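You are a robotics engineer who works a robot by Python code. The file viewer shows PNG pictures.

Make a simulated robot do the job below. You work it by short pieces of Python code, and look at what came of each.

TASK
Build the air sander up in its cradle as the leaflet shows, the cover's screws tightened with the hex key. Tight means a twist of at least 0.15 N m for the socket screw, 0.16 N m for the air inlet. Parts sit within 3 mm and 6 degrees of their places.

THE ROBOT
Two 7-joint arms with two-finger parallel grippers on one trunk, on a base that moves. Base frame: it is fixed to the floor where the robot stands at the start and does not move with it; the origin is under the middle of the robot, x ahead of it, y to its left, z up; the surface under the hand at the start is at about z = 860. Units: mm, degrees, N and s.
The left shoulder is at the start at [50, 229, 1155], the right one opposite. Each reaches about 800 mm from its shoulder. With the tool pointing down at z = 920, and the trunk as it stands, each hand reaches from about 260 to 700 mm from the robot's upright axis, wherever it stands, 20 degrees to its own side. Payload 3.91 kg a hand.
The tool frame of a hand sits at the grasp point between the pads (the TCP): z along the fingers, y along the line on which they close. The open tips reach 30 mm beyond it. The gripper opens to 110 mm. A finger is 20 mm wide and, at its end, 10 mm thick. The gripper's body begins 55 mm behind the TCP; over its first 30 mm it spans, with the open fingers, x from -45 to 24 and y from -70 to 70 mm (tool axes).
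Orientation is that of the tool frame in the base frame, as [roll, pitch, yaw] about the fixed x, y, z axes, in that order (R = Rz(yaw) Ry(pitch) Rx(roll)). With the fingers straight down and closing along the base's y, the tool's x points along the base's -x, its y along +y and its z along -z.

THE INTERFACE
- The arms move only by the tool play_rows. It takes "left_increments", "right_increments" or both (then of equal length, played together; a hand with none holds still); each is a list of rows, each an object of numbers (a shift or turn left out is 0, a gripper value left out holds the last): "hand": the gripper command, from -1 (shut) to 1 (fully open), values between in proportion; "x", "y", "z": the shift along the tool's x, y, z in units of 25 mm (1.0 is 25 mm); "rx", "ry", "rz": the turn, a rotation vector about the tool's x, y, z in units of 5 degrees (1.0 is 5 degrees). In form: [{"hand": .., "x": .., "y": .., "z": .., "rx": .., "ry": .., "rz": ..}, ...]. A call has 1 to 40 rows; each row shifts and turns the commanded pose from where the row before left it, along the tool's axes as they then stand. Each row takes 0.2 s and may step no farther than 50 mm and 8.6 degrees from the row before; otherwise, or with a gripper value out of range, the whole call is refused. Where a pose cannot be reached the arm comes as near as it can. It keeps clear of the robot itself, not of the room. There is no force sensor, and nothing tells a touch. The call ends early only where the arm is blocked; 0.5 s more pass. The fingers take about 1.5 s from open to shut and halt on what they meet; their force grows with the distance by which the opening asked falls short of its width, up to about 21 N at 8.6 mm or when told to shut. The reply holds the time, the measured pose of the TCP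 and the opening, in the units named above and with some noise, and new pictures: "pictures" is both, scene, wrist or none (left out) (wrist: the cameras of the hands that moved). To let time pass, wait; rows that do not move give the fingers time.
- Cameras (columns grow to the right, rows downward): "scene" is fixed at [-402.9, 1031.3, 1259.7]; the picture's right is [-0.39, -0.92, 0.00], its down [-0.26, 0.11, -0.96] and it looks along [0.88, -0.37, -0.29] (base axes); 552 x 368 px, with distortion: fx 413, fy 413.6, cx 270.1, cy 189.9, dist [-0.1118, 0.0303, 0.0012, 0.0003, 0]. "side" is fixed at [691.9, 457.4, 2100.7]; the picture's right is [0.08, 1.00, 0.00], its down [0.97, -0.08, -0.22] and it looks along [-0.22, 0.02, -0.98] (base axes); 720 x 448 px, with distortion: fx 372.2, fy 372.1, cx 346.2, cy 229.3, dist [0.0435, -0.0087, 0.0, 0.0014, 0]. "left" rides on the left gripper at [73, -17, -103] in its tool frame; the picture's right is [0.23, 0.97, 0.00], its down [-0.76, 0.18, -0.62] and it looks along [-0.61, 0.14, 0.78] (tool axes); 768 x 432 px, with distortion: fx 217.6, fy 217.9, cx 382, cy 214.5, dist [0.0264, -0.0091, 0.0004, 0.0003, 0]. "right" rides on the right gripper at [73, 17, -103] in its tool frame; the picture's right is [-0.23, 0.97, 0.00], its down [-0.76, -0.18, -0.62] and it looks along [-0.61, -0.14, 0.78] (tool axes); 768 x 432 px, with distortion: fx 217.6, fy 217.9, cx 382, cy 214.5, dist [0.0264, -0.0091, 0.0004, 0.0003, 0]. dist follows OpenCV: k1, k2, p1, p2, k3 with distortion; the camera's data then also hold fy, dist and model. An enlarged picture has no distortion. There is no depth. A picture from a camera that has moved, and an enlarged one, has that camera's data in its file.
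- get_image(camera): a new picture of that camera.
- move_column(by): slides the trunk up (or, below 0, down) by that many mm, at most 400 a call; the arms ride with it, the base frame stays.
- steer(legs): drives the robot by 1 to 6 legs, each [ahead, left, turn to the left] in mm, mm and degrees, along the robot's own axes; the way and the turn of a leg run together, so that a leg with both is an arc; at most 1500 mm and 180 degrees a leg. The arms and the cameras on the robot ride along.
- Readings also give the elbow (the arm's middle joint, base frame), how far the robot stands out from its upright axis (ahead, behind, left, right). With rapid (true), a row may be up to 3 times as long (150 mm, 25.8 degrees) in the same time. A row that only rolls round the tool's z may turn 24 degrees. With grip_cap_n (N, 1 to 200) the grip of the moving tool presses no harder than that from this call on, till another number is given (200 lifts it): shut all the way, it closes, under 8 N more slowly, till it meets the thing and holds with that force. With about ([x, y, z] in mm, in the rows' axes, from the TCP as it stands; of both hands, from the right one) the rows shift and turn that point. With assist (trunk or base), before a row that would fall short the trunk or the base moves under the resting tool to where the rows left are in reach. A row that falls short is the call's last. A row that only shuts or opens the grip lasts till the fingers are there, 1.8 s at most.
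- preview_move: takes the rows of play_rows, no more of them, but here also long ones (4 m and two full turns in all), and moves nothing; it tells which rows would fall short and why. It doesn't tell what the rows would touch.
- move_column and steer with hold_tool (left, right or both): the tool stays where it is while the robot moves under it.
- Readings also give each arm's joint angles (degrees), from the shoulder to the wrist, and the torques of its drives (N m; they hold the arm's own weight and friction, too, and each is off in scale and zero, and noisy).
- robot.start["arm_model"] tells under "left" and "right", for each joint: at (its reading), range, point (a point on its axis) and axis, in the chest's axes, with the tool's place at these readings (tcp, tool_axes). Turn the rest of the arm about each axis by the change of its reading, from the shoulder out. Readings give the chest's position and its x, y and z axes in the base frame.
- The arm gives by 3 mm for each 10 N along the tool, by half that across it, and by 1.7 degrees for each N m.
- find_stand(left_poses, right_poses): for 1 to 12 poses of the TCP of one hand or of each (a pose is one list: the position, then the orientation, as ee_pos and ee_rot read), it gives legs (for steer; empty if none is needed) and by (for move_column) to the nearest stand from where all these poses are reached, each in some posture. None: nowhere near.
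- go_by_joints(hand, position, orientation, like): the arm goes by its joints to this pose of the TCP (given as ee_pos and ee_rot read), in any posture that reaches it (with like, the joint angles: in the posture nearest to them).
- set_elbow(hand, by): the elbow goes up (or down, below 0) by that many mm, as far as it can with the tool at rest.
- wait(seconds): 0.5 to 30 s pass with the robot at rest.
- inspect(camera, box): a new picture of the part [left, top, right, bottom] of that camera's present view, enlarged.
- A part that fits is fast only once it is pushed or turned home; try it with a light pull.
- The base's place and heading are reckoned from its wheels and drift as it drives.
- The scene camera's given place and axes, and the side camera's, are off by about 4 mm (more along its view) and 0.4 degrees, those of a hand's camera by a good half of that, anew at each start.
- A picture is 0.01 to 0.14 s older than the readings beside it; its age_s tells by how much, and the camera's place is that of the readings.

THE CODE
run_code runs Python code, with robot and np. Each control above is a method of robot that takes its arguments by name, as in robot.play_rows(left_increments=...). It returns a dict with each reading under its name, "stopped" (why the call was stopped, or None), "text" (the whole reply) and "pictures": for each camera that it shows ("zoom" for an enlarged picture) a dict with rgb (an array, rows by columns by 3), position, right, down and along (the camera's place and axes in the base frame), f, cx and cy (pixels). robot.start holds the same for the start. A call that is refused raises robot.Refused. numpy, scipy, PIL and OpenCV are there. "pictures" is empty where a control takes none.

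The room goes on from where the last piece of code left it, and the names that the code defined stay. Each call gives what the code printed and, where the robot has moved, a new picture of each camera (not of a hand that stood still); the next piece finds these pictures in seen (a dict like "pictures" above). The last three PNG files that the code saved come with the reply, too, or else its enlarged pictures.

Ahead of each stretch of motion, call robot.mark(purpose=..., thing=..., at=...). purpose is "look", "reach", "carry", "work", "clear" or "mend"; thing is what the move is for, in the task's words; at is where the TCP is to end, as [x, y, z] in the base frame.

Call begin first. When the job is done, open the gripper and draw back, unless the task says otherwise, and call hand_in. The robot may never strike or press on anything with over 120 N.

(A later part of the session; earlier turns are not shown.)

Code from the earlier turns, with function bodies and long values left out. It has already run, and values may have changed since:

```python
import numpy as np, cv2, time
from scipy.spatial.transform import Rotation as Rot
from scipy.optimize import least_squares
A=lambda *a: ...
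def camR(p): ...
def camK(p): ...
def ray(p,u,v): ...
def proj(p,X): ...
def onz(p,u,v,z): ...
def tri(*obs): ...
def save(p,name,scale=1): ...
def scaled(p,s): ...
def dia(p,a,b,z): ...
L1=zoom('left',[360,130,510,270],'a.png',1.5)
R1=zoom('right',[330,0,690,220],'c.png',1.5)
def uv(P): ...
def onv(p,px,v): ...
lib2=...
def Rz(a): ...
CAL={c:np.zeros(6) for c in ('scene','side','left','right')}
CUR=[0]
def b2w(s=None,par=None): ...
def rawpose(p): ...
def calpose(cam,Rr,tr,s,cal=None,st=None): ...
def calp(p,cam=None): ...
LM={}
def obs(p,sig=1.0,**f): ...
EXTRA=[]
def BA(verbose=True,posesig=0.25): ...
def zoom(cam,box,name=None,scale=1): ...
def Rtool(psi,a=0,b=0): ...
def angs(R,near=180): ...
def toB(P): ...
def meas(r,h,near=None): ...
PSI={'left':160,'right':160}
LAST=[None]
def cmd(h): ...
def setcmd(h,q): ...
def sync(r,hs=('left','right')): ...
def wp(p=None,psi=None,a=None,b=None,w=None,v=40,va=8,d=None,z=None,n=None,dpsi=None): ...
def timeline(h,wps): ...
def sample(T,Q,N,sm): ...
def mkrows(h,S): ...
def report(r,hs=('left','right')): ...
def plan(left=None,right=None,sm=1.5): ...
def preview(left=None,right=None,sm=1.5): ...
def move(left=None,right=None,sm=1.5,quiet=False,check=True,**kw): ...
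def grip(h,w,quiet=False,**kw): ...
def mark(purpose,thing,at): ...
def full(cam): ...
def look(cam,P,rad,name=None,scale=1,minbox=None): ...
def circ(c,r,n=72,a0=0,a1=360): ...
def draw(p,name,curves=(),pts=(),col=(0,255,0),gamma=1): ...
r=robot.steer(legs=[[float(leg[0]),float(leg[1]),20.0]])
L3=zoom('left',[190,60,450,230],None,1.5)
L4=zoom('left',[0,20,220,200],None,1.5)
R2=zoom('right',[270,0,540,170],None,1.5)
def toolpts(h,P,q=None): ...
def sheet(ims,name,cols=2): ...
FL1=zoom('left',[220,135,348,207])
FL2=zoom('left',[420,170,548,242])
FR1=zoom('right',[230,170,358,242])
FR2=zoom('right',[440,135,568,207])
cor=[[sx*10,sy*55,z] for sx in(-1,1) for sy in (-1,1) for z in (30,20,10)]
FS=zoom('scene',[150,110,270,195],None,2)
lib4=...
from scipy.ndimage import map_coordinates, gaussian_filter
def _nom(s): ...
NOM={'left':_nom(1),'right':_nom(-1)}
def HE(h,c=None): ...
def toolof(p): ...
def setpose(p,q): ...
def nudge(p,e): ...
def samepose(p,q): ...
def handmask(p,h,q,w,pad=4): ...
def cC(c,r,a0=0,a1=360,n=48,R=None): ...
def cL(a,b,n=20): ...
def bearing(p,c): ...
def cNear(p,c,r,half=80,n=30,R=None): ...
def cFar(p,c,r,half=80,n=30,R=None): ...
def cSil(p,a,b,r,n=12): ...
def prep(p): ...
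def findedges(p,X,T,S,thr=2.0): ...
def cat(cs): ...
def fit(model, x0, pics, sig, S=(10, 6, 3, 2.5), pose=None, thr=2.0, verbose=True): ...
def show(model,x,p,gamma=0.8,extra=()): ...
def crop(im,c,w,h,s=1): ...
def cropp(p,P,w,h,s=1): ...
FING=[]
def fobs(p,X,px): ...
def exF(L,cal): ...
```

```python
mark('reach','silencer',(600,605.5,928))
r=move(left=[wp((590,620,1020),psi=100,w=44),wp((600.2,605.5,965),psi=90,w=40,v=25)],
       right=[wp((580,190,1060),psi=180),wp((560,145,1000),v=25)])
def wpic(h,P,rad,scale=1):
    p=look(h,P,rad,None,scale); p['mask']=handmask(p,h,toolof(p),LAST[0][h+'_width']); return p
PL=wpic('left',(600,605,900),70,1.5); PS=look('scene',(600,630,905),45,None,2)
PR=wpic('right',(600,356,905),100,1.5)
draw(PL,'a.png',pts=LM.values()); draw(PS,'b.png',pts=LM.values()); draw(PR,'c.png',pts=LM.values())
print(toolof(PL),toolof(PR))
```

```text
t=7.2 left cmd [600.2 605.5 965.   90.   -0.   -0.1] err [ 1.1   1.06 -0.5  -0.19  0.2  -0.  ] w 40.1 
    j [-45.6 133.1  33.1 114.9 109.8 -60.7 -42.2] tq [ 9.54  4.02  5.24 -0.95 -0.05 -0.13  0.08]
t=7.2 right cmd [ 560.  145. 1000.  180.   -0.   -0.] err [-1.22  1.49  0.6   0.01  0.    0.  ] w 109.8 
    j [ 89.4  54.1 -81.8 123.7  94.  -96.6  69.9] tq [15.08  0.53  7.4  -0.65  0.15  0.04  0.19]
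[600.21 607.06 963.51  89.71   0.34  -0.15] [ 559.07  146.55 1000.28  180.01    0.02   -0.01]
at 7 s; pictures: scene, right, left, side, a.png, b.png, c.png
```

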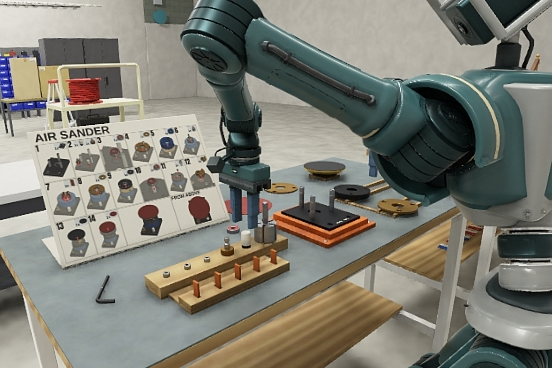

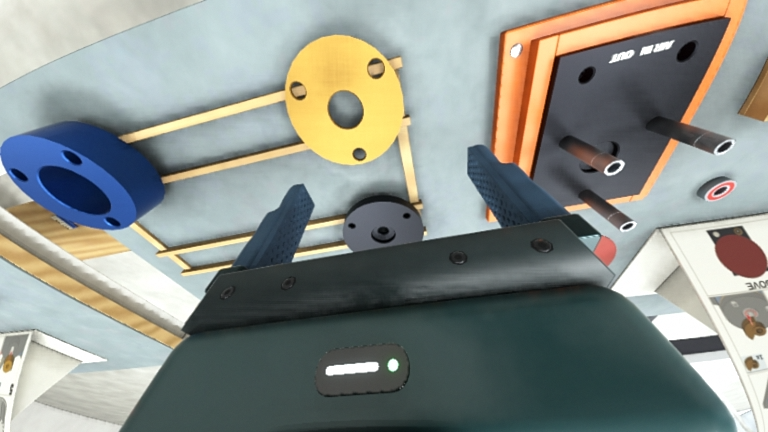

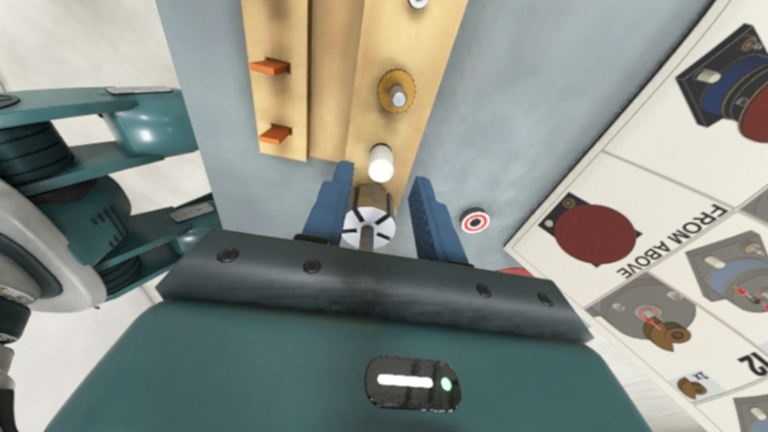

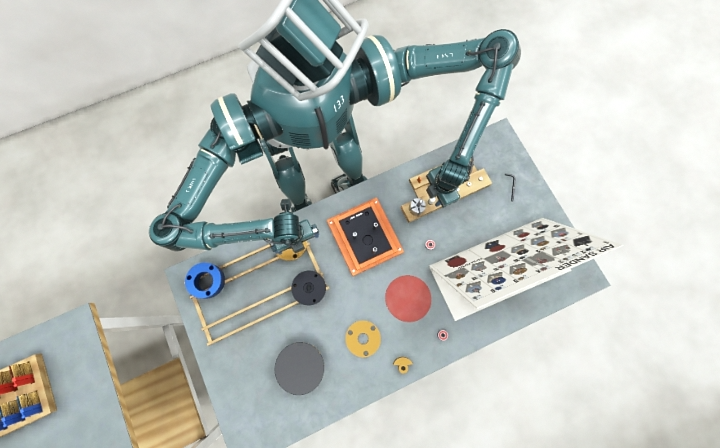

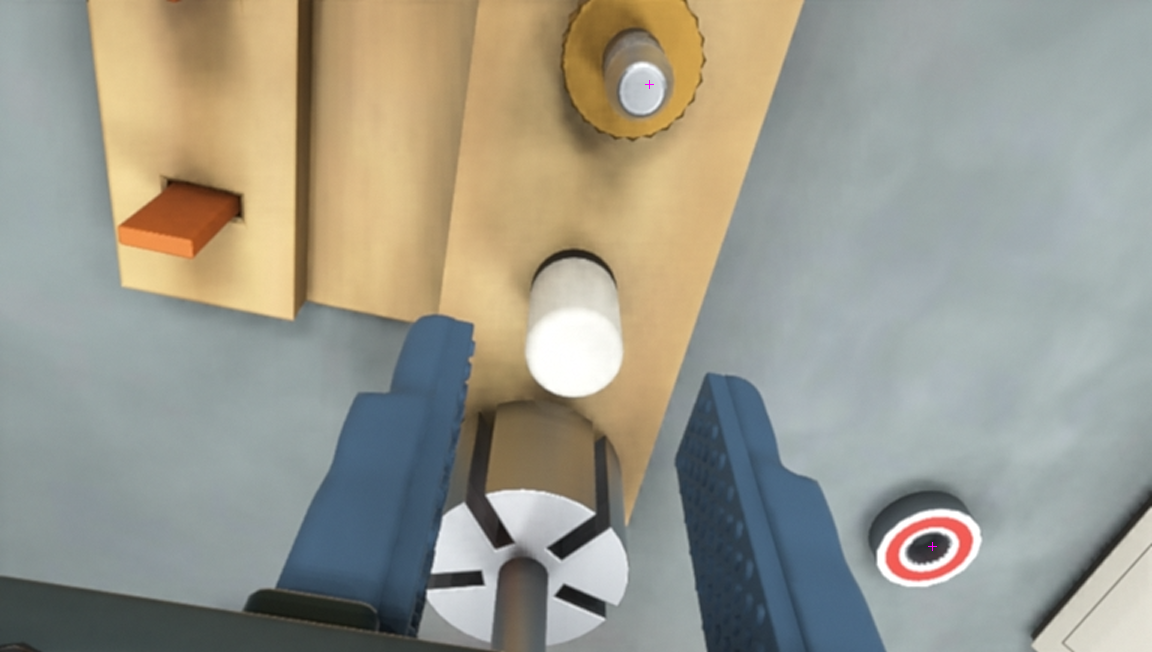

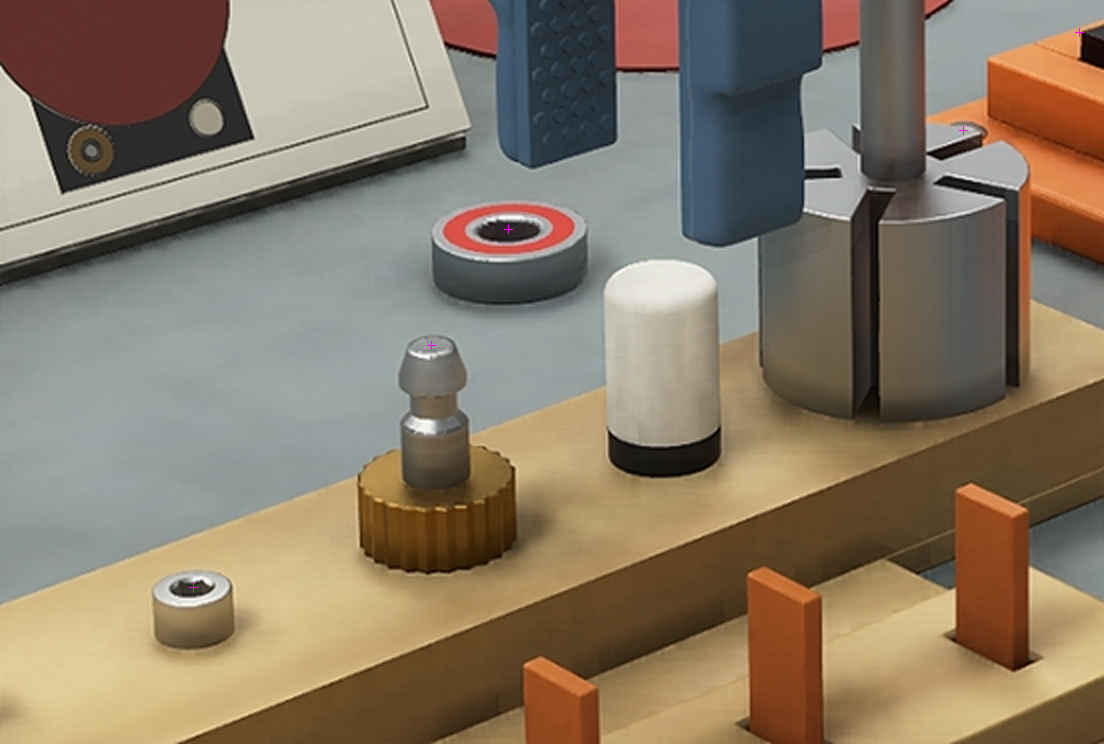

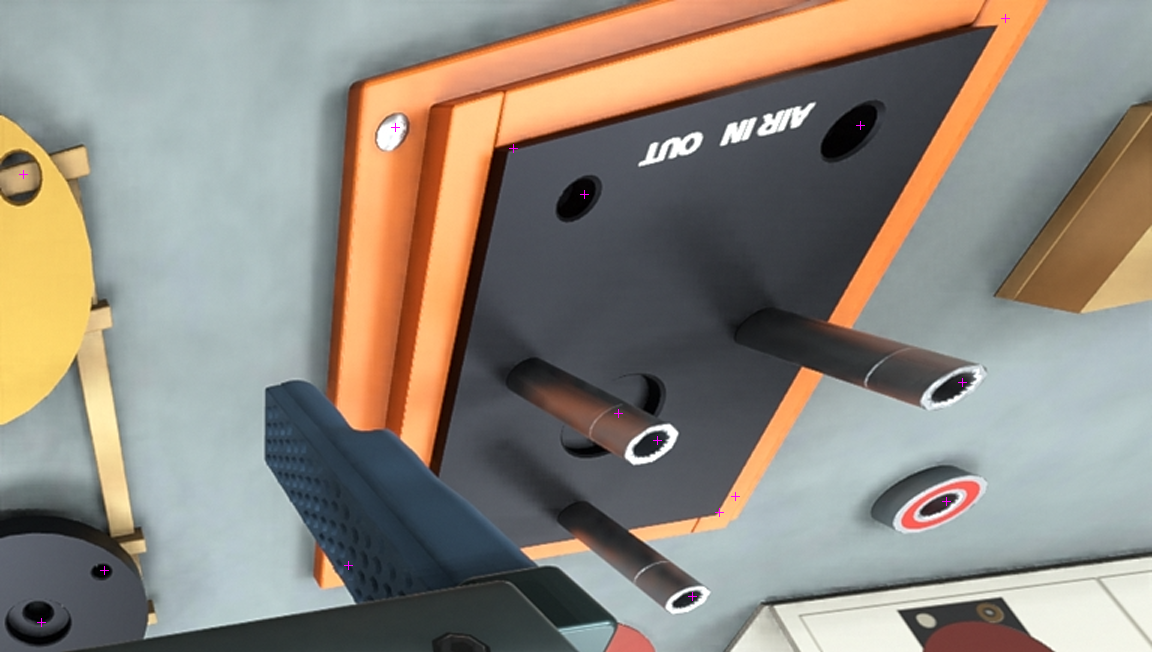

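```python
fobs(PL,(9.7,-20,29.7),(473,323)); fobs(PL,(9.7,20,29.7),(708,374)); fobs(PL,(-9.7,20,29.7),(676,461))
obs(PL,1.2,inl=(642,89),b1=(928,548),rkD=(122,287),rkE=(294,320))
obs(L3,1.2,rkD=(315,57),rkE=(329,180))
obs(PS,1.2,inl=(431,344),b1=(508,229),s1=(193,586))
obs(PR,1.2,pA=(953,387),pB=(652,443),pC=(689,598),hin=(852,131),hout=(578,199),sNR=(392,132),b1=(941,505),cNR=(507,151),cNL=(996,27),cva=(101,571),cv=(38,622),g1a=(19,178))
PR2=wpic('right',(530,60,880),110,1.5); draw(PR2,'b.png',pts=LM.values())
BA(2); print(exF(None,CAL)*0.3); print(HE('left')[1],HE('right')[1])
PL,PS,PR=[calp(p) for p in (PL,PS,PR)]
def msil(x,p):
    c=A(x[0],x[1],x[2]); r=x[3]
    cs=cSil(p,c+[0,0,1],c+[0,0,29],r)+[cNear(p,c,r,70),cNear(p,c+[0,0,x[4]],r,70)]
    return cs
x=fit(msil,[600,605.5,882,10,6],[PS],[2,2,2,1,1],S=(14,8,4,3))
def posef(x,p): return nudge(p,np.r_[x[-3:],0,0,0]) if p['cam']=='left' else p
def m2(x,p): return msil(x,p)+[cC(LM['b1'],16),cC(LM['b1'],13.2)][:0]
x=fit(m2,x,[PS,PL],[3,3,3,1,1],S=(14,8,4,3))
sheet([crop(show(msil,x,p),proj(p,x[:3]+[0,0,15]),400,400) for p in (PL,PS)],'a.png'); print(toolof(PL))
```

```text
scene [-3.96  5.72  3.03 -0.54 -0.11  0.21] +- [1.88 1.75 1.92 0.1  0.09 0.1 ]
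side [ 3.2   0.1   6.3  -0.37  0.   -0.  ] +- [2.16 2.69 1.71 0.13 0.1  0.09]
left [-0.83 -2.04  3.02  0.08 -0.02  0.23] +- [0.3  0.35 0.37 0.12 0.09 0.08]
right [-1.03  0.04  2.38  0.07 -0.11  0.17] +- [0.33 0.39 0.38 0.13 0.1  0.08]
stands {0: array([0., 0., 0.]), 1: array([-0.43, -1.78,  0.51])} rms 0.5645730539686115
('left', 0, (np.float64(233.0), np.float64(399.0), np.float64(1221.2))) [-0.56 -0.44 -0.61 -0.   -0.04 -0.04]
('left', 1, (np.float64(146.0), np.float64(844.7), np.float64(1221.1))) [-0.18 -0.11 -0.6   0.02  0.02  0.04]
('left', 1, (np.float64(317.8), np.float64(841.9), np.float64(1066.9))) [ 0.7  -0.3  -0.06  0.01  0.02  0.03]
('right', 0, (np.float64(406.0), np.float64(49.5), np.float64(1196.3))) [ 0.56  0.26  0.33 -0.01 -0.02  0.04]
('right', 1, (np.float64(398.3), np.float64(323.0), np.float64(1103.3))) [ 0.26 -0.34 -0.42  0.04  0.04 -0.07]
('right', 1, (np.float64(424.2), np.float64(574.8), np.float64(1197.0))) [-0.44  0.18  0.38 -0.03 -0.01  0.01]
b1 [728.42 542.1  867.  ] [1.19 1.11 0.86]
cFL [690.44 416.12 888.37] [1.09 1.01 0.84]
cNL [530.63 416.18 888.78] [0.96 0.9  0.72]
cNR [530.63 296.71 888.67] [0.9  0.83 0.72]
cv [689.55 116.86 883.92] [1.04 0.89 0.91]
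cva [664.17 153.5  883.35] [0.99 0.87 0.82]
cvb [664.23  79.97 883.29] [1.03 0.89 0.94]
cvc [734.91 116.93 883.87] [1.07 0.92 0.91]
cw [1036.79  283.91  868.81] [1.49 1.29 1.39]
cy1 [ 504.47 -136.47  908.7 ] [0.97 0.93 1.14]
cy2 [ 504.38 -210.23  908.12] [1.03 1.06 1.23]
cy3 [ 574.97 -173.23  908.42] [1.07 1.01 1.16]
g1 [529.85 116.9  874.24] [0.9  0.84 0.89]
g1a [504.51 153.89 873.85] [0.91 0.84 0.92]
g1b [504.47  79.68 873.51] [0.88 0.83 0.92]
g1c [575.3  116.88 873.28] [0.94 0.85 0.89]
g2 [906.34 208.77 861.21] [1.31 1.11 1.15]
g2a [890.83 250.86 861.54] [1.28 1.1  1.12]
g2b [872.3  179.36 861.83] [1.26 1.07 1.11]
g2c [950.2  197.63 861.75] [1.37 1.19 1.28]
hin [548.03 392.55 888.79] [0.95 0.89 0.71]
hout [548.25 320.6  888.92] [0.92 0.85 0.71]
inl [600.09 656.08 916.89] [1.16 1.15 0.79]
pA [604.13 393.43 944.69] [0.94 0.9  0.66]
pB [604.07 319.9  944.84] [0.91 0.85 0.65]
pC [674.68 356.75 944.76] [0.98 0.91 0.69]
pocket [629.72 356.69 889.11] [1.   0.91 0.8 ]
rkA [569.99 825.71 881.21] [1.36 1.37 0.95]
rkB [629.12 826.11 881.63] [1.39 1.39 0.98]
rkC [494.95 810.5  875.42] [1.33 1.33 0.94]
rkD [495.86 581.57 875.57] [1.11 1.16 1.19]
rkE [535.64 581.74 875.58] [1.12 1.18 1.27]
rot [599.76 551.46 967.01] [1.04 1.02 0.69]
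s1 [599.64 706.11 889.18] [1.23 1.22 0.85]
s2 [599.41 750.99 889.31] [1.28 1.28 0.9 ]
s3 [599.65 795.78 889.09] [1.33 1.34 0.93]
sFL [699.85 441.47 869.93] [1.11 1.03 0.93]
sFR [699.76 271.85 870.77] [1.07 0.94 1.1 ]
sNL [520.11 441.43 869.84] [0.99 0.94 0.76]
sNR [520.03 271.26 869.82] [0.91 0.84 0.79]
[ 0.1  -0.13  0.08  0.35  0.14 -0.03  0.    0.19 -0.11 -0.12  0.03 -0.15 -0.01 -0.12  0.01  0.48  1.12  0.2  -0.54 -0.41 -0.69 -0.11]
[ 72.53 -17.74 -99.36] [  71.76   15.65 -101.16]
fit [600.03 606.14 881.05  10.     5.81] +- [3.23 2.61 1.93 0.1  0.12] | n 84 of 84 inl 1.00 med 0.11
fit [599.31 606.16 881.16   9.57   5.77] +- [0.14 0.12 0.14 0.08 0.17] | n 157 of 168 inl 0.73 med 0.56
[600.11 607.83 963.51  89.71   0.34  -0.15]
at 7 s; pictures: b.png, a.png
```

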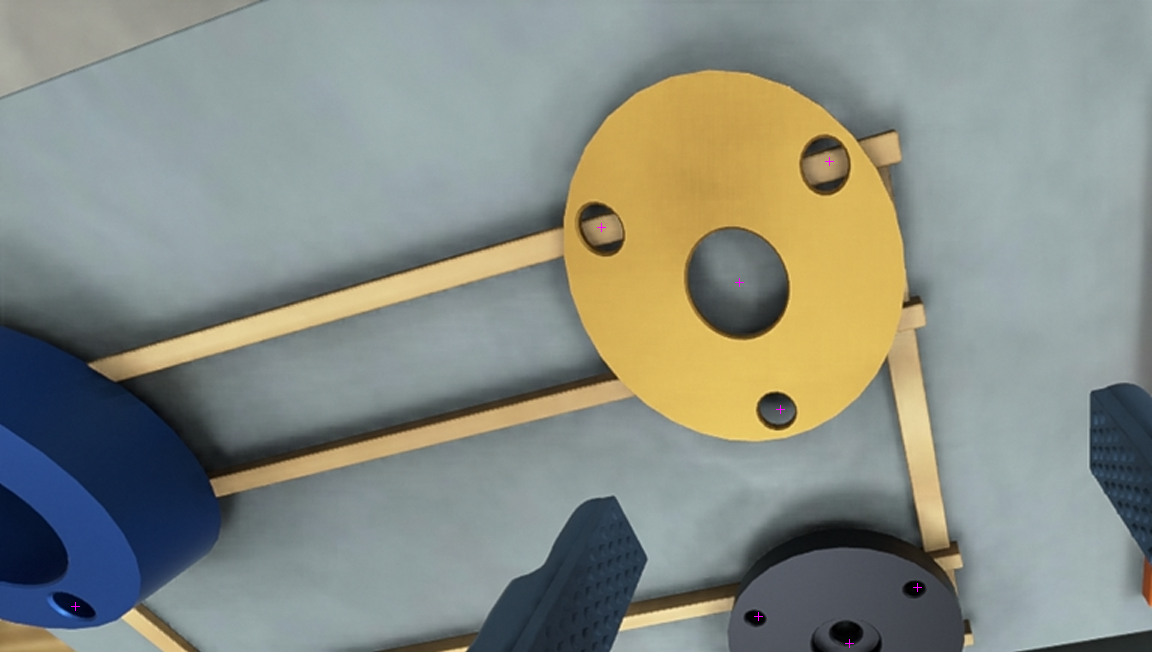

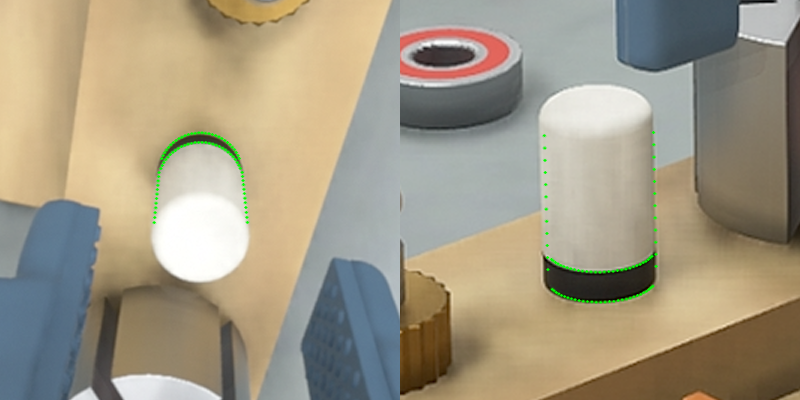

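```python
REC=[0.85]
def exF(L,cal):
    out=[]
    for h,X,xy in FING:
        R,t=HE(h,cal[h]); q=R.T@(X+[0,np.sign(X[1])*REC[0],0]-t); out+=list((q[:2]/q[2]-xy)*q[2]/0.3)
    return np.array(out)
EXTRA[:]=[exF]
PE={}
src=lib2[lib2.index('def BA'):].replace('posesig=0.25','posesig=0.8').replace('[0.04]*3','[0.08]*3').replace("    for n,i in ni.items(): LM[n]=X[i].copy()","    for n,i in ni.items(): LM[n]=X[i].copy()\n    for k,e in zip(keys,E): PE[k]=e.copy()")
exec(src)
def calp(p,cam=None):
    q=dict(p)
    if 'raw' not in q: q['raw']=rawpose(p); q['cam']=cam; q['stand']=CUR[0]
    e=PE.get((q['cam'],q['stand'],tuple(np.round(q['raw'][1],2))),0)
    R,t=calpose(q['cam'],*q['raw'],q['stand'],CAL[q['cam']]+e)
    q['position']=t; q['right'],q['down'],q['along']=R.T
    return q
obs(PR2,1.2,g1=(737,283),g1a=(825,165),g1b=(602,229),g1c=(777,411),cy3=(72,605),cva=(914,589),cvb=(755,618))
BA(1); print(exF(None,CAL)*0.3); print(HE('left')[1],HE('right')[1]); print(PE.values())
for n in ('hin','hout','pocket','pA','pB','pC','rkA','rkD','g1','g2','b1','rot','inl','s1'): print(n,LM[n])
PL,PS,PR,PR2=[calp(p) for p in (PL,PS,PR,PR2)]
x=fit(msil,[600,605.5,883,10,6],[PS],[2,2,2,1,1],S=(14,8,4,3))
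x1=fit(msil,x,[PL],[3,3,.01,1,1],S=(14,8,4,3))
x=fit(msil,x,[PS,PL],[3,3,3,1,1],S=(14,8,4,3))
sheet([crop(show(msil,x,p),proj(p,x[:3]+[0,0,15]),300,300,2) for p in (PL,PS)],'a.png'); print(toolof(PL),cmd('left'),meas(LAST[0],'left'))
```

```text
scene [-3.57  4.53  1.73 -0.51 -0.11  0.23] +- [1.84 1.69 1.87 0.1  0.09 0.1 ]
side [ 2.98 -0.95  4.78 -0.35  0.01  0.  ] +- [2.14 2.69 1.65 0.13 0.1  0.09]
left [-0.72 -1.71  0.78  0.06 -0.03  0.23] +- [0.28 0.35 0.35 0.12 0.09 0.08]
right [-1.09  0.48  0.23  0.09 -0.1   0.19] +- [0.32 0.38 0.38 0.13 0.09 0.08]
stands {0: array([0., 0., 0.]), 1: array([-0.41, -1.8 ,  0.54])} rms 0.49697412027391885
[-0.01 -0.03 -0.02  0.18  0.01  0.04  0.    0.03 -0.1  -0.01 -0.07 -0.27  0.03 -0.05  0.05  0.3   0.49  0.18 -0.16 -0.23 -0.21 -0.18]
[  73.66  -17.89 -101.32] [  72.74   15.82 -103.12]
dict_values([array([-0.42, -0.4 , -0.54, -0.  , -0.03, -0.04]), array([ 0.25,  0.1 , -0.38,  0.01,  0.03,  0.05]), array([0.04, 0.08, 0.22, 0.  , 0.  , 0.03]), array([ 0.42,  0.3 ,  0.35, -0.01, -0.03,  0.04]), array([ 0.35, -0.26, -0.26,  0.05,  0.05, -0.07]), array([-0.35,  0.29,  0.42, -0.04, -0.01,  0.02])])
hin [547.16 392.92 890.73]
hout [547.4  320.95 890.83]
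pocket [628.86 357.04 891.08]
pA [603.26 393.76 946.64]
pB [603.22 320.21 946.77]
pC [673.81 357.07 946.73]
rkA [569.13 826.04 883.19]
rkD [494.99 581.91 877.58]
g1 [528.83 117.39 876.17]
g2 [905.42 209.13 863.35]
b1 [727.52 542.49 869.07]
rot [598.86 551.79 968.98]
inl [599.24 656.44 918.86]
s1 [598.78 706.45 891.16]
fit [600.   605.83 882.52  10.01   5.81] +- [2.94 2.38 1.76 0.09 0.12] | n 84 of 84 inl 1.00 med 0.11
fit [599.25 606.19 882.52   9.85   4.89] +- [0.09 0.19 0.02 0.13 0.43] | n 83 of 84 inl 0.99 med 0.15
fit [599.23 606.42 882.95   9.92   5.77] +- [0.11 0.13 0.11 0.08 0.11] | n 167 of 168 inl 0.97 med 0.40
[600.12 607.62 963.39  89.71   0.34  -0.17] [600.02 606.24 965.    90.03  -0.    -0.1 ] [601.12 607.3  964.5   89.84   0.2   -0.1 ]
at 7 s; pictures: a.png
```

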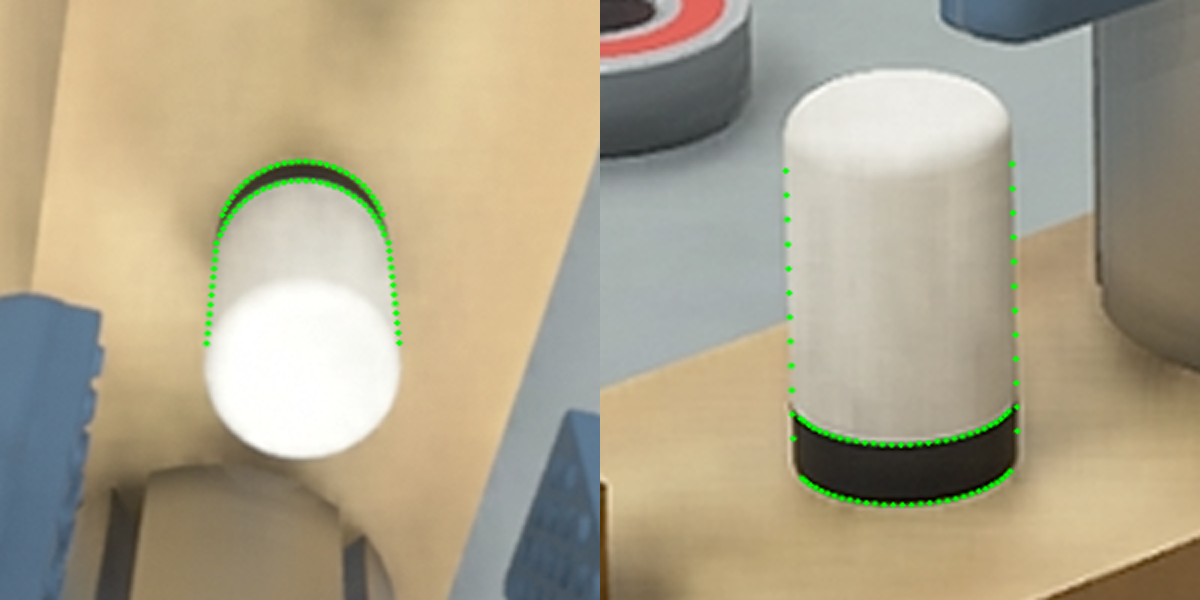

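```python
r=move(left=[wp((599.1,605.0,945),a=-0.25,psi=90.3,b=0,w=32,v=18),wp(z=924.5,v=12)],quiet=True)
r=grip('left',0)
mark('carry','silencer',(547.4,321,931))
r=move(left=[wp(z=945,v=10),wp(z=978,v=20),wp((552,560,985),v=35),wp((547.3,340,972),v=40),wp((547.3,319.6,954.5),v=15)])
PL=wpic('left',(547,330,905),45,1.5); PS=look('scene',(547,335,905),45,None,2)
PR=wpic('right',(547,335,905),55,1.5)
draw(PL,'a.png',pts=LM.values()); draw(PS,'b.png',pts=LM.values()); draw(PR,'c.png',pts=LM.values())
print(toolof(PL),toolof(PR))
```

```text
t=9.3 left cmd [599.1  605.   924.5   90.3   -0.25  -0.  ] err [-0.8   0.64  0.4   0.24 -0.15  0.1 ] w 18.7 
    j [-51.1 134.2  31.6 114.4 105.9 -54.9 -39.9] tq [ 9.33  4.35  5.44 -0.75 -0.04 -0.06  0.05]
Traceback (most recent call last):
  File "code23", line 5, in <module>
    r=move(left=[wp(z=945,v=10),wp(z=978,v=20),wp((552,560,985),v=35),wp((547.3,340,972),v=40),wp((547.3,319.6,954.5),v=15)])
RuntimeError: preview: left hand would fall short: row 10, 11, 12, 13, 14, 15 (row 10: joint 1, 2 at its end (1 is at the shoulder); short by 13.0 mm and 0.0 degrees; another posture of the arm reaches the last pose; with assist the robot looks for a place from which the rows are in reach)
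at 9 s; pictures: scene, left, side
```

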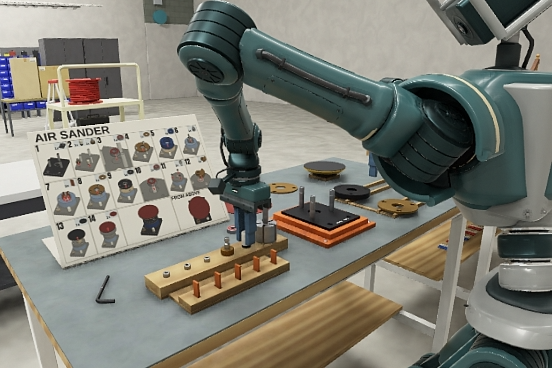

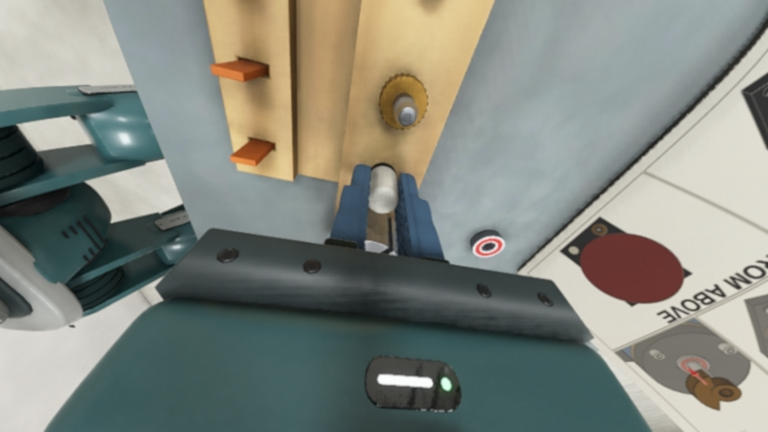

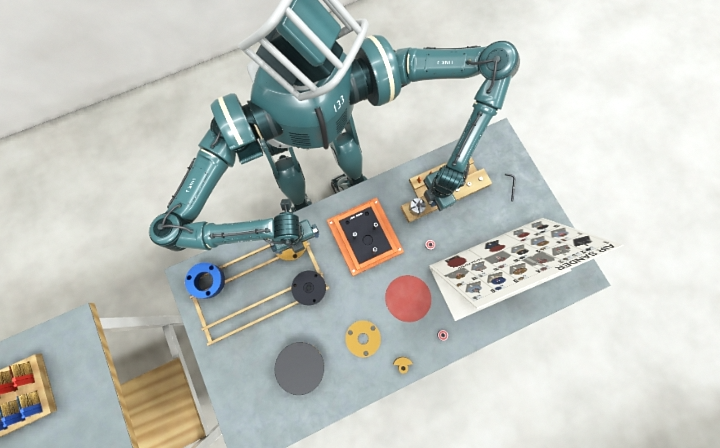

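```python
lib5=r'''
AM=robot.start['arm_model']
def fk(h,j):
    m=AM[h]; R=np.eye(3); t=np.zeros(3); pts=[]
    for a,p,d in zip(m['axis'],m['point'],np.asarray(j,float)-m['at']):
        a=A(a); p=A(p); pts.append(R@p+t); Q=Rot.from_rotvec(a/np.linalg.norm(a)*np.radians(d)).as_matrix()
        t=R@(p-Q@p)+t; R=R@Q
    return R@np.array(m['tool_axes']).T, R@A(m['tcp'])+t, np.array(pts)
def chest(r=None):
    r=r or LAST[0]; Rb,tb=b2w(); return Rb@np.array(r['chest axes']).T, Rb@np.array(r['chest position'])+tb
def ik(h,q,j0,ch=None,elz=None):
    Rc,tc=ch or chest(); Rt=Rc.T@Rtool(*q[3:6]); pt=Rc.T@(A(q[:3])-tc); rg=np.array(AM[h]['range'])
    def f(j):
        R,p,pts=fk(h,j)
        return np.r_[p-pt,np.degrees(Rot.from_matrix(R.T@Rt).as_rotvec())*3,(j-j0)*0.002,0 if elz is None else 0.02*(pts[3][2]-elz)]
    j0=np.clip(np.array(j0,float),rg[:,0]+1.1,rg[:,1]-1.1)
    res=least_squares(f,j0,bounds=(rg[:,0]+1,rg[:,1]-1))
    return res.x,np.linalg.norm(res.fun[:6]),Rc@fk(h,res.x)[2][3]+tc
'''
open('lib5.py','w').write(lib5); exec(lib5)
print(chest())
for q in [(547,321,931,90,0,0),(629,357,1000,90,0,0),(600,656,920,90,0,0),(515,790,920,180,0,0),(665,891,890,90,0,0),(727,542,890,90,0,0),(520,560,1080,90,0,0)]:
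    for ez in (60,0,-60):
        j,e,el=ik('left',q,[90,30,-80,100,90,-90,0],elz=ez); print(q,ez,j.round(),round(e,1),el.round())
j0=np.array(LAST[0]['left_joint angles'])
ja,e,el=ik('left',(540,640,1060,90,0,0),j0); print(ja,e)
jb,e,el=ik('left',(520,480,1060,90,0,0),[90,30,-80,100,90,-90,0],elz=30); print(jb,e)
Rc,tc=chest()
for s in np.linspace(0,1,9):
    R,p,pts=fk('left',ja+(jb-ja)*s); print(s,Rc@p+tc,(Rc@R)[:,2])
```

```text
(array([[ 1., -0., -0.],
       [ 0.,  1.,  0.],
       [ 0., -0.,  1.]]), array([ 189.79,  342.2 , 1153.5 ]))
(547, 321, 931, 90, 0, 0) 60 [ 102.   10. -108.  106.   98.  -72.    3.] 0.0 [ 542.  607. 1213.]
(547, 321, 931, 90, 0, 0) 0 [ 90.  13. -96. 106.  89. -84.   4.] 0.0 [ 546.  620. 1153.]
(547, 321, 931, 90, 0, 0) -60 [ 78.  13. -85. 106.  80. -96.   2.] 0.0 [ 540.  620. 1094.]
(629, 357, 1000, 90, 0, 0) 60 [102.  17. -98.  94. 101. -85. -14.] 0.0 [ 536.  642. 1213.]
(629, 357, 1000, 90, 0, 0) 0 [ 90.  17. -83.  94.  90. -97. -13.] 0.0 [ 542.  642. 1153.]
(629, 357, 1000, 90, 0, 0) -60 [  77.   14.  -68.   94.   78. -110.  -14.] 0.0 [ 539.  627. 1094.]
(600, 656, 920, 90, 0, 0) 60 [ 117.   62. -132.  112.   95.  -70.  -46.] 0.0 [ 385.  839. 1213.]
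(600, 656, 920, 90, 0, 0) 0 [  91.   68. -100.  112.   87.  -82.  -45.] 0.0 [ 375.  851. 1153.]
(600, 656, 920, 90, 0, 0) -60 [ 62.  66. -64. 112.  80. -94. -47.] 0.0 [ 369.  847. 1094.]
(515, 790, 920, 180, 0, 0) 60 [ 11. 102. -28. 117.  94. -70.  22.] 0.0 [ 246.  876. 1213.]
(515, 790, 920, 180, 0, 0) 0 [ 83.  95. -92. 117.  87. -82.  22.] 0.0 [ 232.  882. 1154.]
(515, 790, 920, 180, 0, 0) -60 [ 143.  100. -146.  117.   82.  -90.   21.] 0.0 [ 228.  879. 1111.]
(665, 891, 890, 90, 0, 0) 60 [ 113.   60. -146.   65.  118.  -64.  -98.] 0.0 [ 396.  835. 1202.]
(665, 891, 890, 90, 0, 0) 0 [  93.   67. -109.   65.   98.  -75.  -94.] 0.0 [ 376.  850. 1153.]
(665, 891, 890, 90, 0, 0) -60 [ 61.  66. -60.  65.  78. -88. -95.] 0.0 [ 368.  848. 1094.]
(727, 542, 890, 90, 0, 0) 60 [ 105.   29. -129.   80.  111.  -62.  -49.] 0.0 [ 513.  706. 1213.]
(727, 542, 890, 90, 0, 0) 0 [  91.   35. -105.   80.   94.  -76.  -45.] 0.0 [ 505.  732. 1153.]
(727, 542, 890, 90, 0, 0) -60 [ 76.  35. -82.  80.  79. -88. -46.] 0.0 [ 497.  735. 1094.]
(520, 560, 1080, 90, 0, 0) 60 [ 110.   60.  -87.  128.  111. -100.  -20.] 0.0 [ 401.  830. 1213.]
(520, 560, 1080, 90, 0, 0) 0 [  87.   57.  -61.  128.  106. -112.  -16.] 0.0 [ 425.  820. 1154.]
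(520, 560, 1080, 90, 0, 0) -60 [  84.   55.  -57.  128.  105. -114.  -15.] 0.0 [ 429.  817. 1143.]
[-23.61 118.61  32.44 123.74 115.   -80.45 -44.75] 6.46944310037234e-05
[  96.05   43.29  -75.93  126.52  104.64 -101.84   -4.78] 3.6778990989155156e-05
0.0 [ 539.99  639.99 1059.95] [ 0.  0. -1.]
0.125 [ 526.77  676.32 1060.42] [ 0.03 -0.08 -1.  ]
0.25 [ 517.07  685.37 1049.59] [ 0.04 -0.19 -0.98]
0.375 [ 515.86  669.13 1036.4 ] [ 0.03 -0.31 -0.95]
0.5 [ 521.02  633.65 1029.08] [ 0.   -0.39 -0.92]
0.625 [ 526.58  587.71 1030.85] [-0.05 -0.41 -0.91]
0.75 [ 527.66  541.14 1039.41] [-0.09 -0.35 -0.93]
0.875 [ 523.98  502.99 1050.  ] [-0.08 -0.21 -0.97]
1.0 [ 519.99  480.   1059.96] [ 0.  0. -1.]
at 9 s; pictures: none, as the robot has not moved
```

```python
mark('carry','silencer',(547.4,321,931))
r=move(left=[wp(z=945,v=10),wp(z=985,v=25),wp((560,615,1060),v=35)])
def gojoints(h,q,like):
    Rb,tb=b2w(); R=Rb.T@Rtool(*q[3:6]); p=toB(q[:3])
    r=robot.go_by_joints(hand=h,position=[float(x) for x in p],orientation=[float(x) for x in Rot.from_matrix(R).as_euler('xyz',degrees=True)],like=[float(x) for x in like])
    LAST[0]=r; setcmd(h,A(q)); report(r,[h]); return r
q=(540,440,1050,90,0,0)
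jb,e,el=ik('left',q,[100,30,-90,110,95,-90,0],elz=40); print(jb,e)
r=gojoints('left',q,jb); print(r['text'][:200])
r=move(left=[wp((547.3,335,985),v=35),wp((547.3,320.5,954),v=15)])
PL=wpic('left',(547,330,905),45,1.5); PS=look('scene',(547,335,905),45,None,2)
PR=wpic('right',(547,335,905),55,1.5)
draw(PL,'a.png',pts=LM.values()); draw(PS,'b.png',pts=LM.values()); draw(PR,'c.png',pts=LM.values())
print(toolof(PL),toolof(PR))
```

```text
t=11.4 left cmd [ 560.    615.   1060.     90.3    -0.25   -0.  ] err [-0.49  0.    0.1  -0.06 -0.15 -0.  ] w 18.7 
    j [-28.3 126.   34.8 120.3 118.3 -75.5 -43.7] tq [ 7.39  6.02  5.49 -1.65 -0.04 -0.11  0.07]
[ 98.06  35.28 -81.34 120.17 102.49 -98.09  -3.81] 1.902431280830696e-05
Traceback (most recent call last):
  File "code25", line 10, in <module>
    r=gojoints('left',q,jb); print(r['text'][:200])
  File "code25", line 6, in gojoints
    r=robot.go_by_joints(hand=h,position=[float(x) for x in p],orientation=[float(x) for x in Rot.from_matrix(R).as_euler('xyz',degrees=True)],like=[float(x) for x in like])
Refused: it found no way there; nothing moved
at 11 s; pictures: scene, left, side
```

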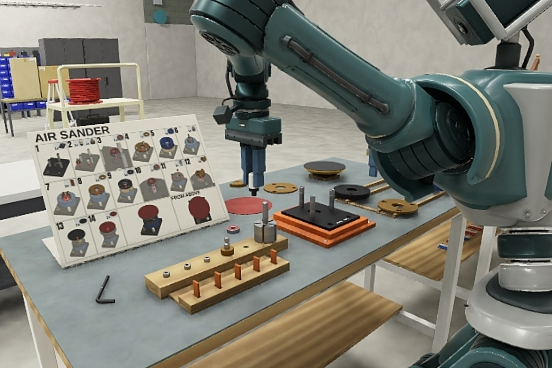

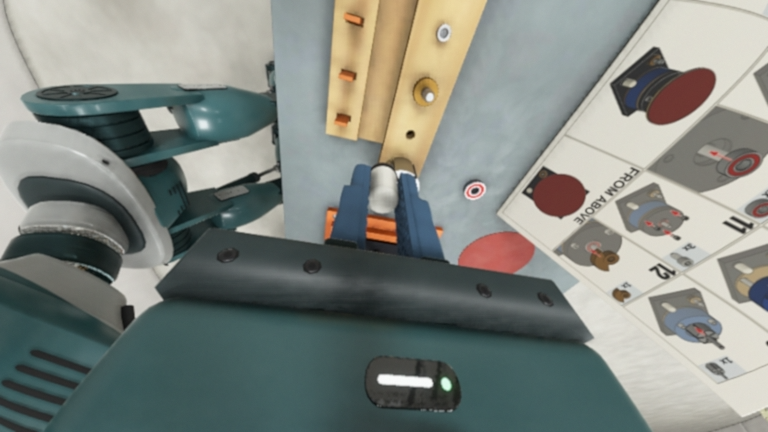

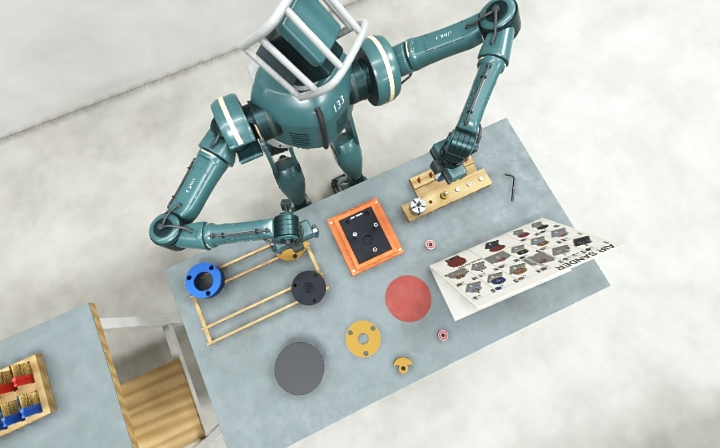

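```python
ja=np.array(LAST[0]['left_joint angles']); Rc,tc=chest()
cands=[]
for q in [(540,440,1050,90,0,0),(540,440,1000,90,0,0),(540,500,1020,90,0,0),(550,560,1030,90,0,0),(560,615,1060,90,0,0)]:
    for ez in (80,40,0):
        jb,e,el=ik('left',q,[100,30,-90,110,95,-90,0],elz=ez)
        P=[fk('left',ja+(jb-ja)*s) for s in np.linspace(0,1,21)]
        zs=[(Rc@p[1]+tc)[2] for p in P]; tl=max(np.degrees(np.arccos(-p[0][2,2])) for p in P)
        print(q,ez,jb.round(),'sink',round(min(1060,q[2])-min(zs)),'tilt',round(tl))
```

```text
code26:8: RuntimeWarning: invalid value encountered in arccos
  zs=[(Rc@p[1]+tc)[2] for p in P]; tl=max(np.degrees(np.arccos(-p[0][2,2])) for p in P)
(540, 440, 1050, 90, 0, 0) 80 [108.  36. -92. 120. 107. -90.  -6.] sink 24 tilt 33
(540, 440, 1050, 90, 0, 0) 40 [ 98.  35. -81. 120. 102. -98.  -4.] sink 31 tilt 29
(540, 440, 1050, 90, 0, 0) 0 [  89.   33.  -71.  120.   98. -106.   -2.] sink 39 tilt 27
(540, 440, 1000, 90, 0, 0) 80 [ 108.   35. -102.  122.  102.  -81.   -6.] sink 0 tilt 33
(540, 440, 1000, 90, 0, 0) 40 [ 99.  36. -92. 122.  98. -89.  -4.] sink 8 tilt 29
(540, 440, 1000, 90, 0, 0) 0 [ 89.  36. -82. 122.  94. -97.  -3.] sink 16 tilt 26
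(540, 500, 1020, 90, 0, 0) 80 [ 112.   47. -103.  126.  104.  -85.  -14.] sink 9 tilt 28
(540, 500, 1020, 90, 0, 0) 40 [100.  48. -90. 126. 100. -92. -12.] sink 14 tilt 24
(540, 500, 1020, 90, 0, 0) 0 [  89.   47.  -77.  126.   97. -100.  -11.] sink 19 tilt 21
(550, 560, 1030, 90, 0, 0) 80 [ 118.   57. -108.  125.  105.  -86.  -25.] sink 16 tilt 24
(550, 560, 1030, 90, 0, 0) 40 [103.  59. -91. 125. 101. -94. -24.] sink 17 tilt 20
(550, 560, 1030, 90, 0, 0) 0 [  88.   58.  -74.  125.   98. -102.  -22.] sink 19 tilt 16
(560, 615, 1060, 90, 0, 0) 80 [ 125.   65. -111.  121.  108.  -92.  -37.] sink 30 tilt 22
(560, 615, 1060, 90, 0, 0) 40 [ 106.   66.  -89.  121.  104. -100.  -34.] sink 27 tilt 17
(560, 615, 1060, 90, 0, 0) 0 [  87.   64.  -67.  121.  100. -108.  -33.] sink 24 tilt 13
at 11 s; pictures: none, as the robot has not moved
```

```python
done=False
for q,ez in [((540,440,1000,90,0,0),20),((540,500,1020,90,0,0),20),((550,560,1030,90,0,0),20),((555,590,1040,90,0,0),0),((560,615,1060,90,0,0),0),((560,640,1060,90,0,0),0)]:
    jb,e,el=ik('left',q,[100,30,-90,110,95,-90,0],elz=ez)
    try:
        r=gojoints('left',q,jb); print(q,r['text'][:100]); done=True; break
    except robot.Refused as ex: print(q,ex)
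```

```text
(540, 440, 1000, 90, 0, 0) it found no way there; nothing moved
(540, 500, 1020, 90, 0, 0) it found no way there; nothing moved
(550, 560, 1030, 90, 0, 0) it found no way there; nothing moved
(555, 590, 1040, 90, 0, 0) it found no way there; nothing moved
(560, 615, 1060, 90, 0, 0) it found no way there; nothing moved
(560, 640, 1060, 90, 0, 0) it found no way there; nothing moved
at 11 s; pictures: scene, side
```

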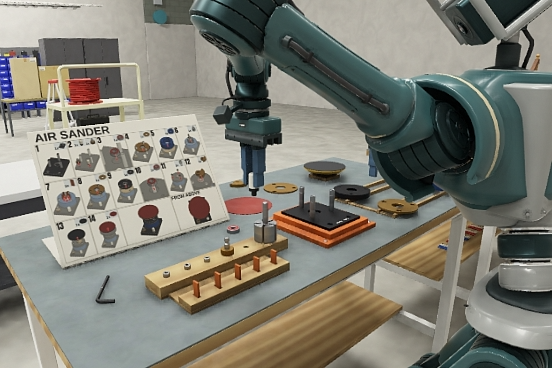

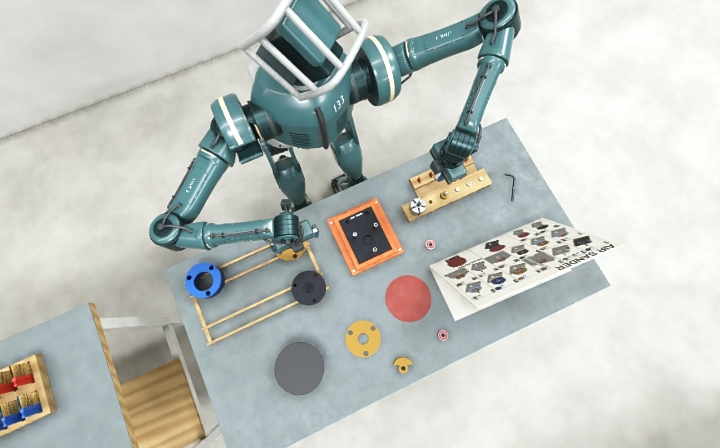

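```python
ja=np.array(LAST[0]['left_joint angles'])
for q in [(560,615,1030,90,0,0),(500,660,1020,90,0,0),(480,680,1020,90,0,0),(450,660,1020,90,0,0),(480,720,1020,90,0,0),(500,750,1020,90,0,0)]:
    j=ja.copy(); out=[]
    for ez in (140,100,60,30,15,0,-15):
        j,e,el=ik('left',q,j,elz=ez); out.append(j[:3].round().tolist())
    print(q,out,j.round(),el.round())
```

```text
(560, 615, 1030, 90, 0, 0) [[-35.0, 124.0, 38.0], [-46.0, 118.0, 53.0], [-63.0, 114.0, 72.0], [-65.0, 114.0, 75.0], [-65.0, 114.0, 75.0], [-65.0, 114.0, 75.0], [-65.0, 114.0, 75.0]] [-65. 114.  75. 122. 102. -91. -36.] [ 370.  848. 1209.]
(500, 660, 1020, 90, 0, 0) [[-8.0, 117.0, 9.0], [-13.0, 109.0, 18.0], [-26.0, 102.0, 34.0], [-51.0, 98.0, 62.0], [-65.0, 97.0, 77.0], [-65.0, 97.0, 77.0], [-65.0, 97.0, 77.0]] [-65.  97.  77. 133. 100. -96. -40.] [ 294.  876. 1174.]
(480, 680, 1020, 90, 0, 0) [[6.0, 117.0, -5.0], [7.0, 109.0, -2.0], [7.0, 101.0, 1.0], [4.0, 95.0, 7.0], [-7.0, 92.0, 19.0], [-42.0, 91.0, 55.0], [-65.0, 91.0, 78.0]] [-65.  91.  78. 135. 100. -99. -43.] [ 262.  881. 1160.]
(450, 660, 1020, 90, 0, 0) [[11.0, 117.0, -7.0], [14.0, 109.0, -7.0], [18.0, 101.0, -7.0], [24.0, 95.0, -11.0], [37.0, 92.0, -23.0], [75.0, 91.0, -60.0], [162.0, 92.0, -146.0]] [ 162.   92. -146.  142.  101. -101.  -37.] [ 256.  881. 1150.]
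(480, 720, 1020, 90, 0, 0) [[15.0, 118.0, -17.0], [22.0, 110.0, -19.0], [32.0, 103.0, -25.0], [50.0, 98.0, -40.0], [68.0, 96.0, -57.0], [97.0, 95.0, -84.0], [130.0, 95.0, -116.0]] [ 130.   95. -116.  131.   97. -103.  -53.] [ 236.  882. 1140.]
(500, 750, 1020, 90, 0, 0) [[12.0, 118.0, -17.0], [19.0, 110.0, -18.0], [29.0, 102.0, -24.0], [46.0, 97.0, -38.0], [65.0, 95.0, -55.0], [96.0, 94.0, -84.0], [133.0, 95.0, -119.0]] [ 133.   95. -119.  124.   95. -103.  -59.] [ 239.  882. 1140.]
at 11 s; pictures: none, as the robot has not moved
```

```python
r=move(left=[wp((470,720,1020),v=35)])
print(np.array(r['left_elbow']))
r=robot.set_elbow(hand='left',by=float(1160-r['left_elbow'][2])); LAST[0]=r; print(r['text'][:300]); report(r,['left']); print(r['left_elbow'])
preview(left=[wp((540,600,1010),v=35),wp((547.3,335,985),v=35),wp((547.3,320.5,954),v=15)])
```

```text
t=13.1 left cmd [ 470.    720.   1020.     90.3    -0.25   -0.  ] err [ 0.    0.98 -0.6   0.04 -0.05  0.  ] w 18.7 
    j [ -11.2   75.6   31.6  132.7   93.1 -113.9  -51.7] tq [ 4.15 10.71  5.17  0.53  0.04  0.06  0.12]
[ -70.2  909.3 1087.8]
time: 15.1
left_ee_pos: [197.9, 842.7, 1019.7]
left_ee_rot: [180.0, 0.3, 109.8]
left_width: 18.7
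left_joint angles: [-58.9, 82.6, 71.9, 132.9, 96.2, -101.7, -52.9]
left_joint torques: [3.66, 5.12, 5.34, 0.49, -0.1, -0.02, 0.05]
left_elbow: [-88.4, 910.6, 1146.3]
right_ee_pos: [473.0, 331.2, 1000.6]

t=15.1 left cmd [ 470.    720.   1020.     90.3    -0.25   -0.  ] err [ 0.32  0.97 -0.3   0.04 -0.05 -0.  ] w 18.7 
    j [ -58.9   82.6   71.9  132.9   96.2 -101.7  -52.9] tq [ 3.66  5.12  5.34  0.49 -0.1  -0.02  0.05]
[-88.4, 910.6, 1146.3]
16 rows: left hand would fall short: row 10, 11, 12, 13, 14, 15 (row 10: joint 1, 2 at its end (1 is at the shoulder); short by 8.0 mm and 0.0 degrees; another posture of the arm reaches the last pose; with assist the robot looks for a place from which the rows are in reach)
at 15 s; pictures: scene, left, side
```

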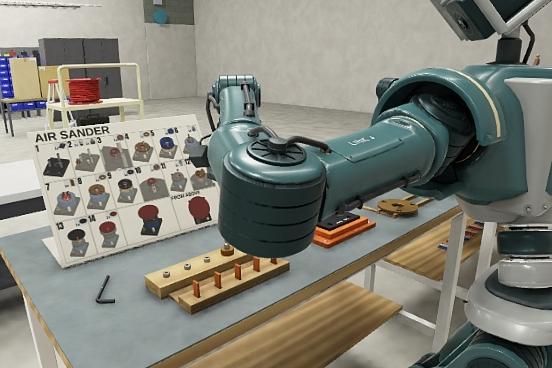

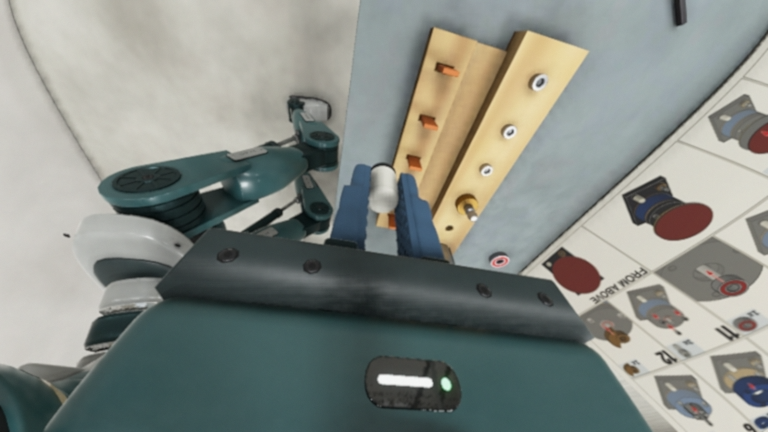

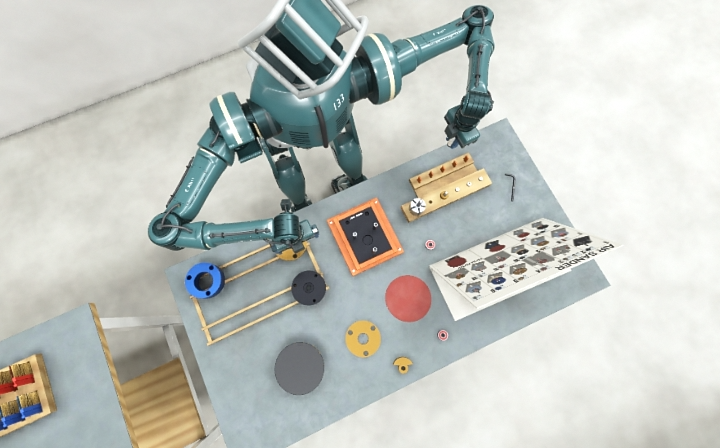

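```python
mark('mend','silencer',(470,720,1020))
r=robot.set_elbow(hand='left',by=-60.); LAST[0]=r; report(r,['left']); print(r['left_elbow'])
preview(left=[wp((540,600,1000),v=35),wp((547.3,335,985),v=35),wp((547.3,320.5,954),v=15)])
```

```text
t=16.8 left cmd [ 470.    720.   1020.     90.3    -0.25   -0.  ] err [ 0.35  1.07 -0.5   0.04 -0.05 -0.1 ] w 18.7 
    j [ -10.6   74.    30.2  133.    91.4 -114.3  -52.1] tq [ 3.23 10.82  5.58  0.85  0.05 -0.07  0.1 ]
[-67.4, 909.6, 1085.7]
16 rows: left hand would fall short: row 10, 11, 12, 13, 14, 15 (row 10: joint 1, 2 at its end (1 is at the shoulder); short by 9.0 mm and 0.0 degrees; another posture of the arm reaches the last pose; with assist the robot looks for a place from which the rows are in reach)
at 17 s; pictures: scene, side
```

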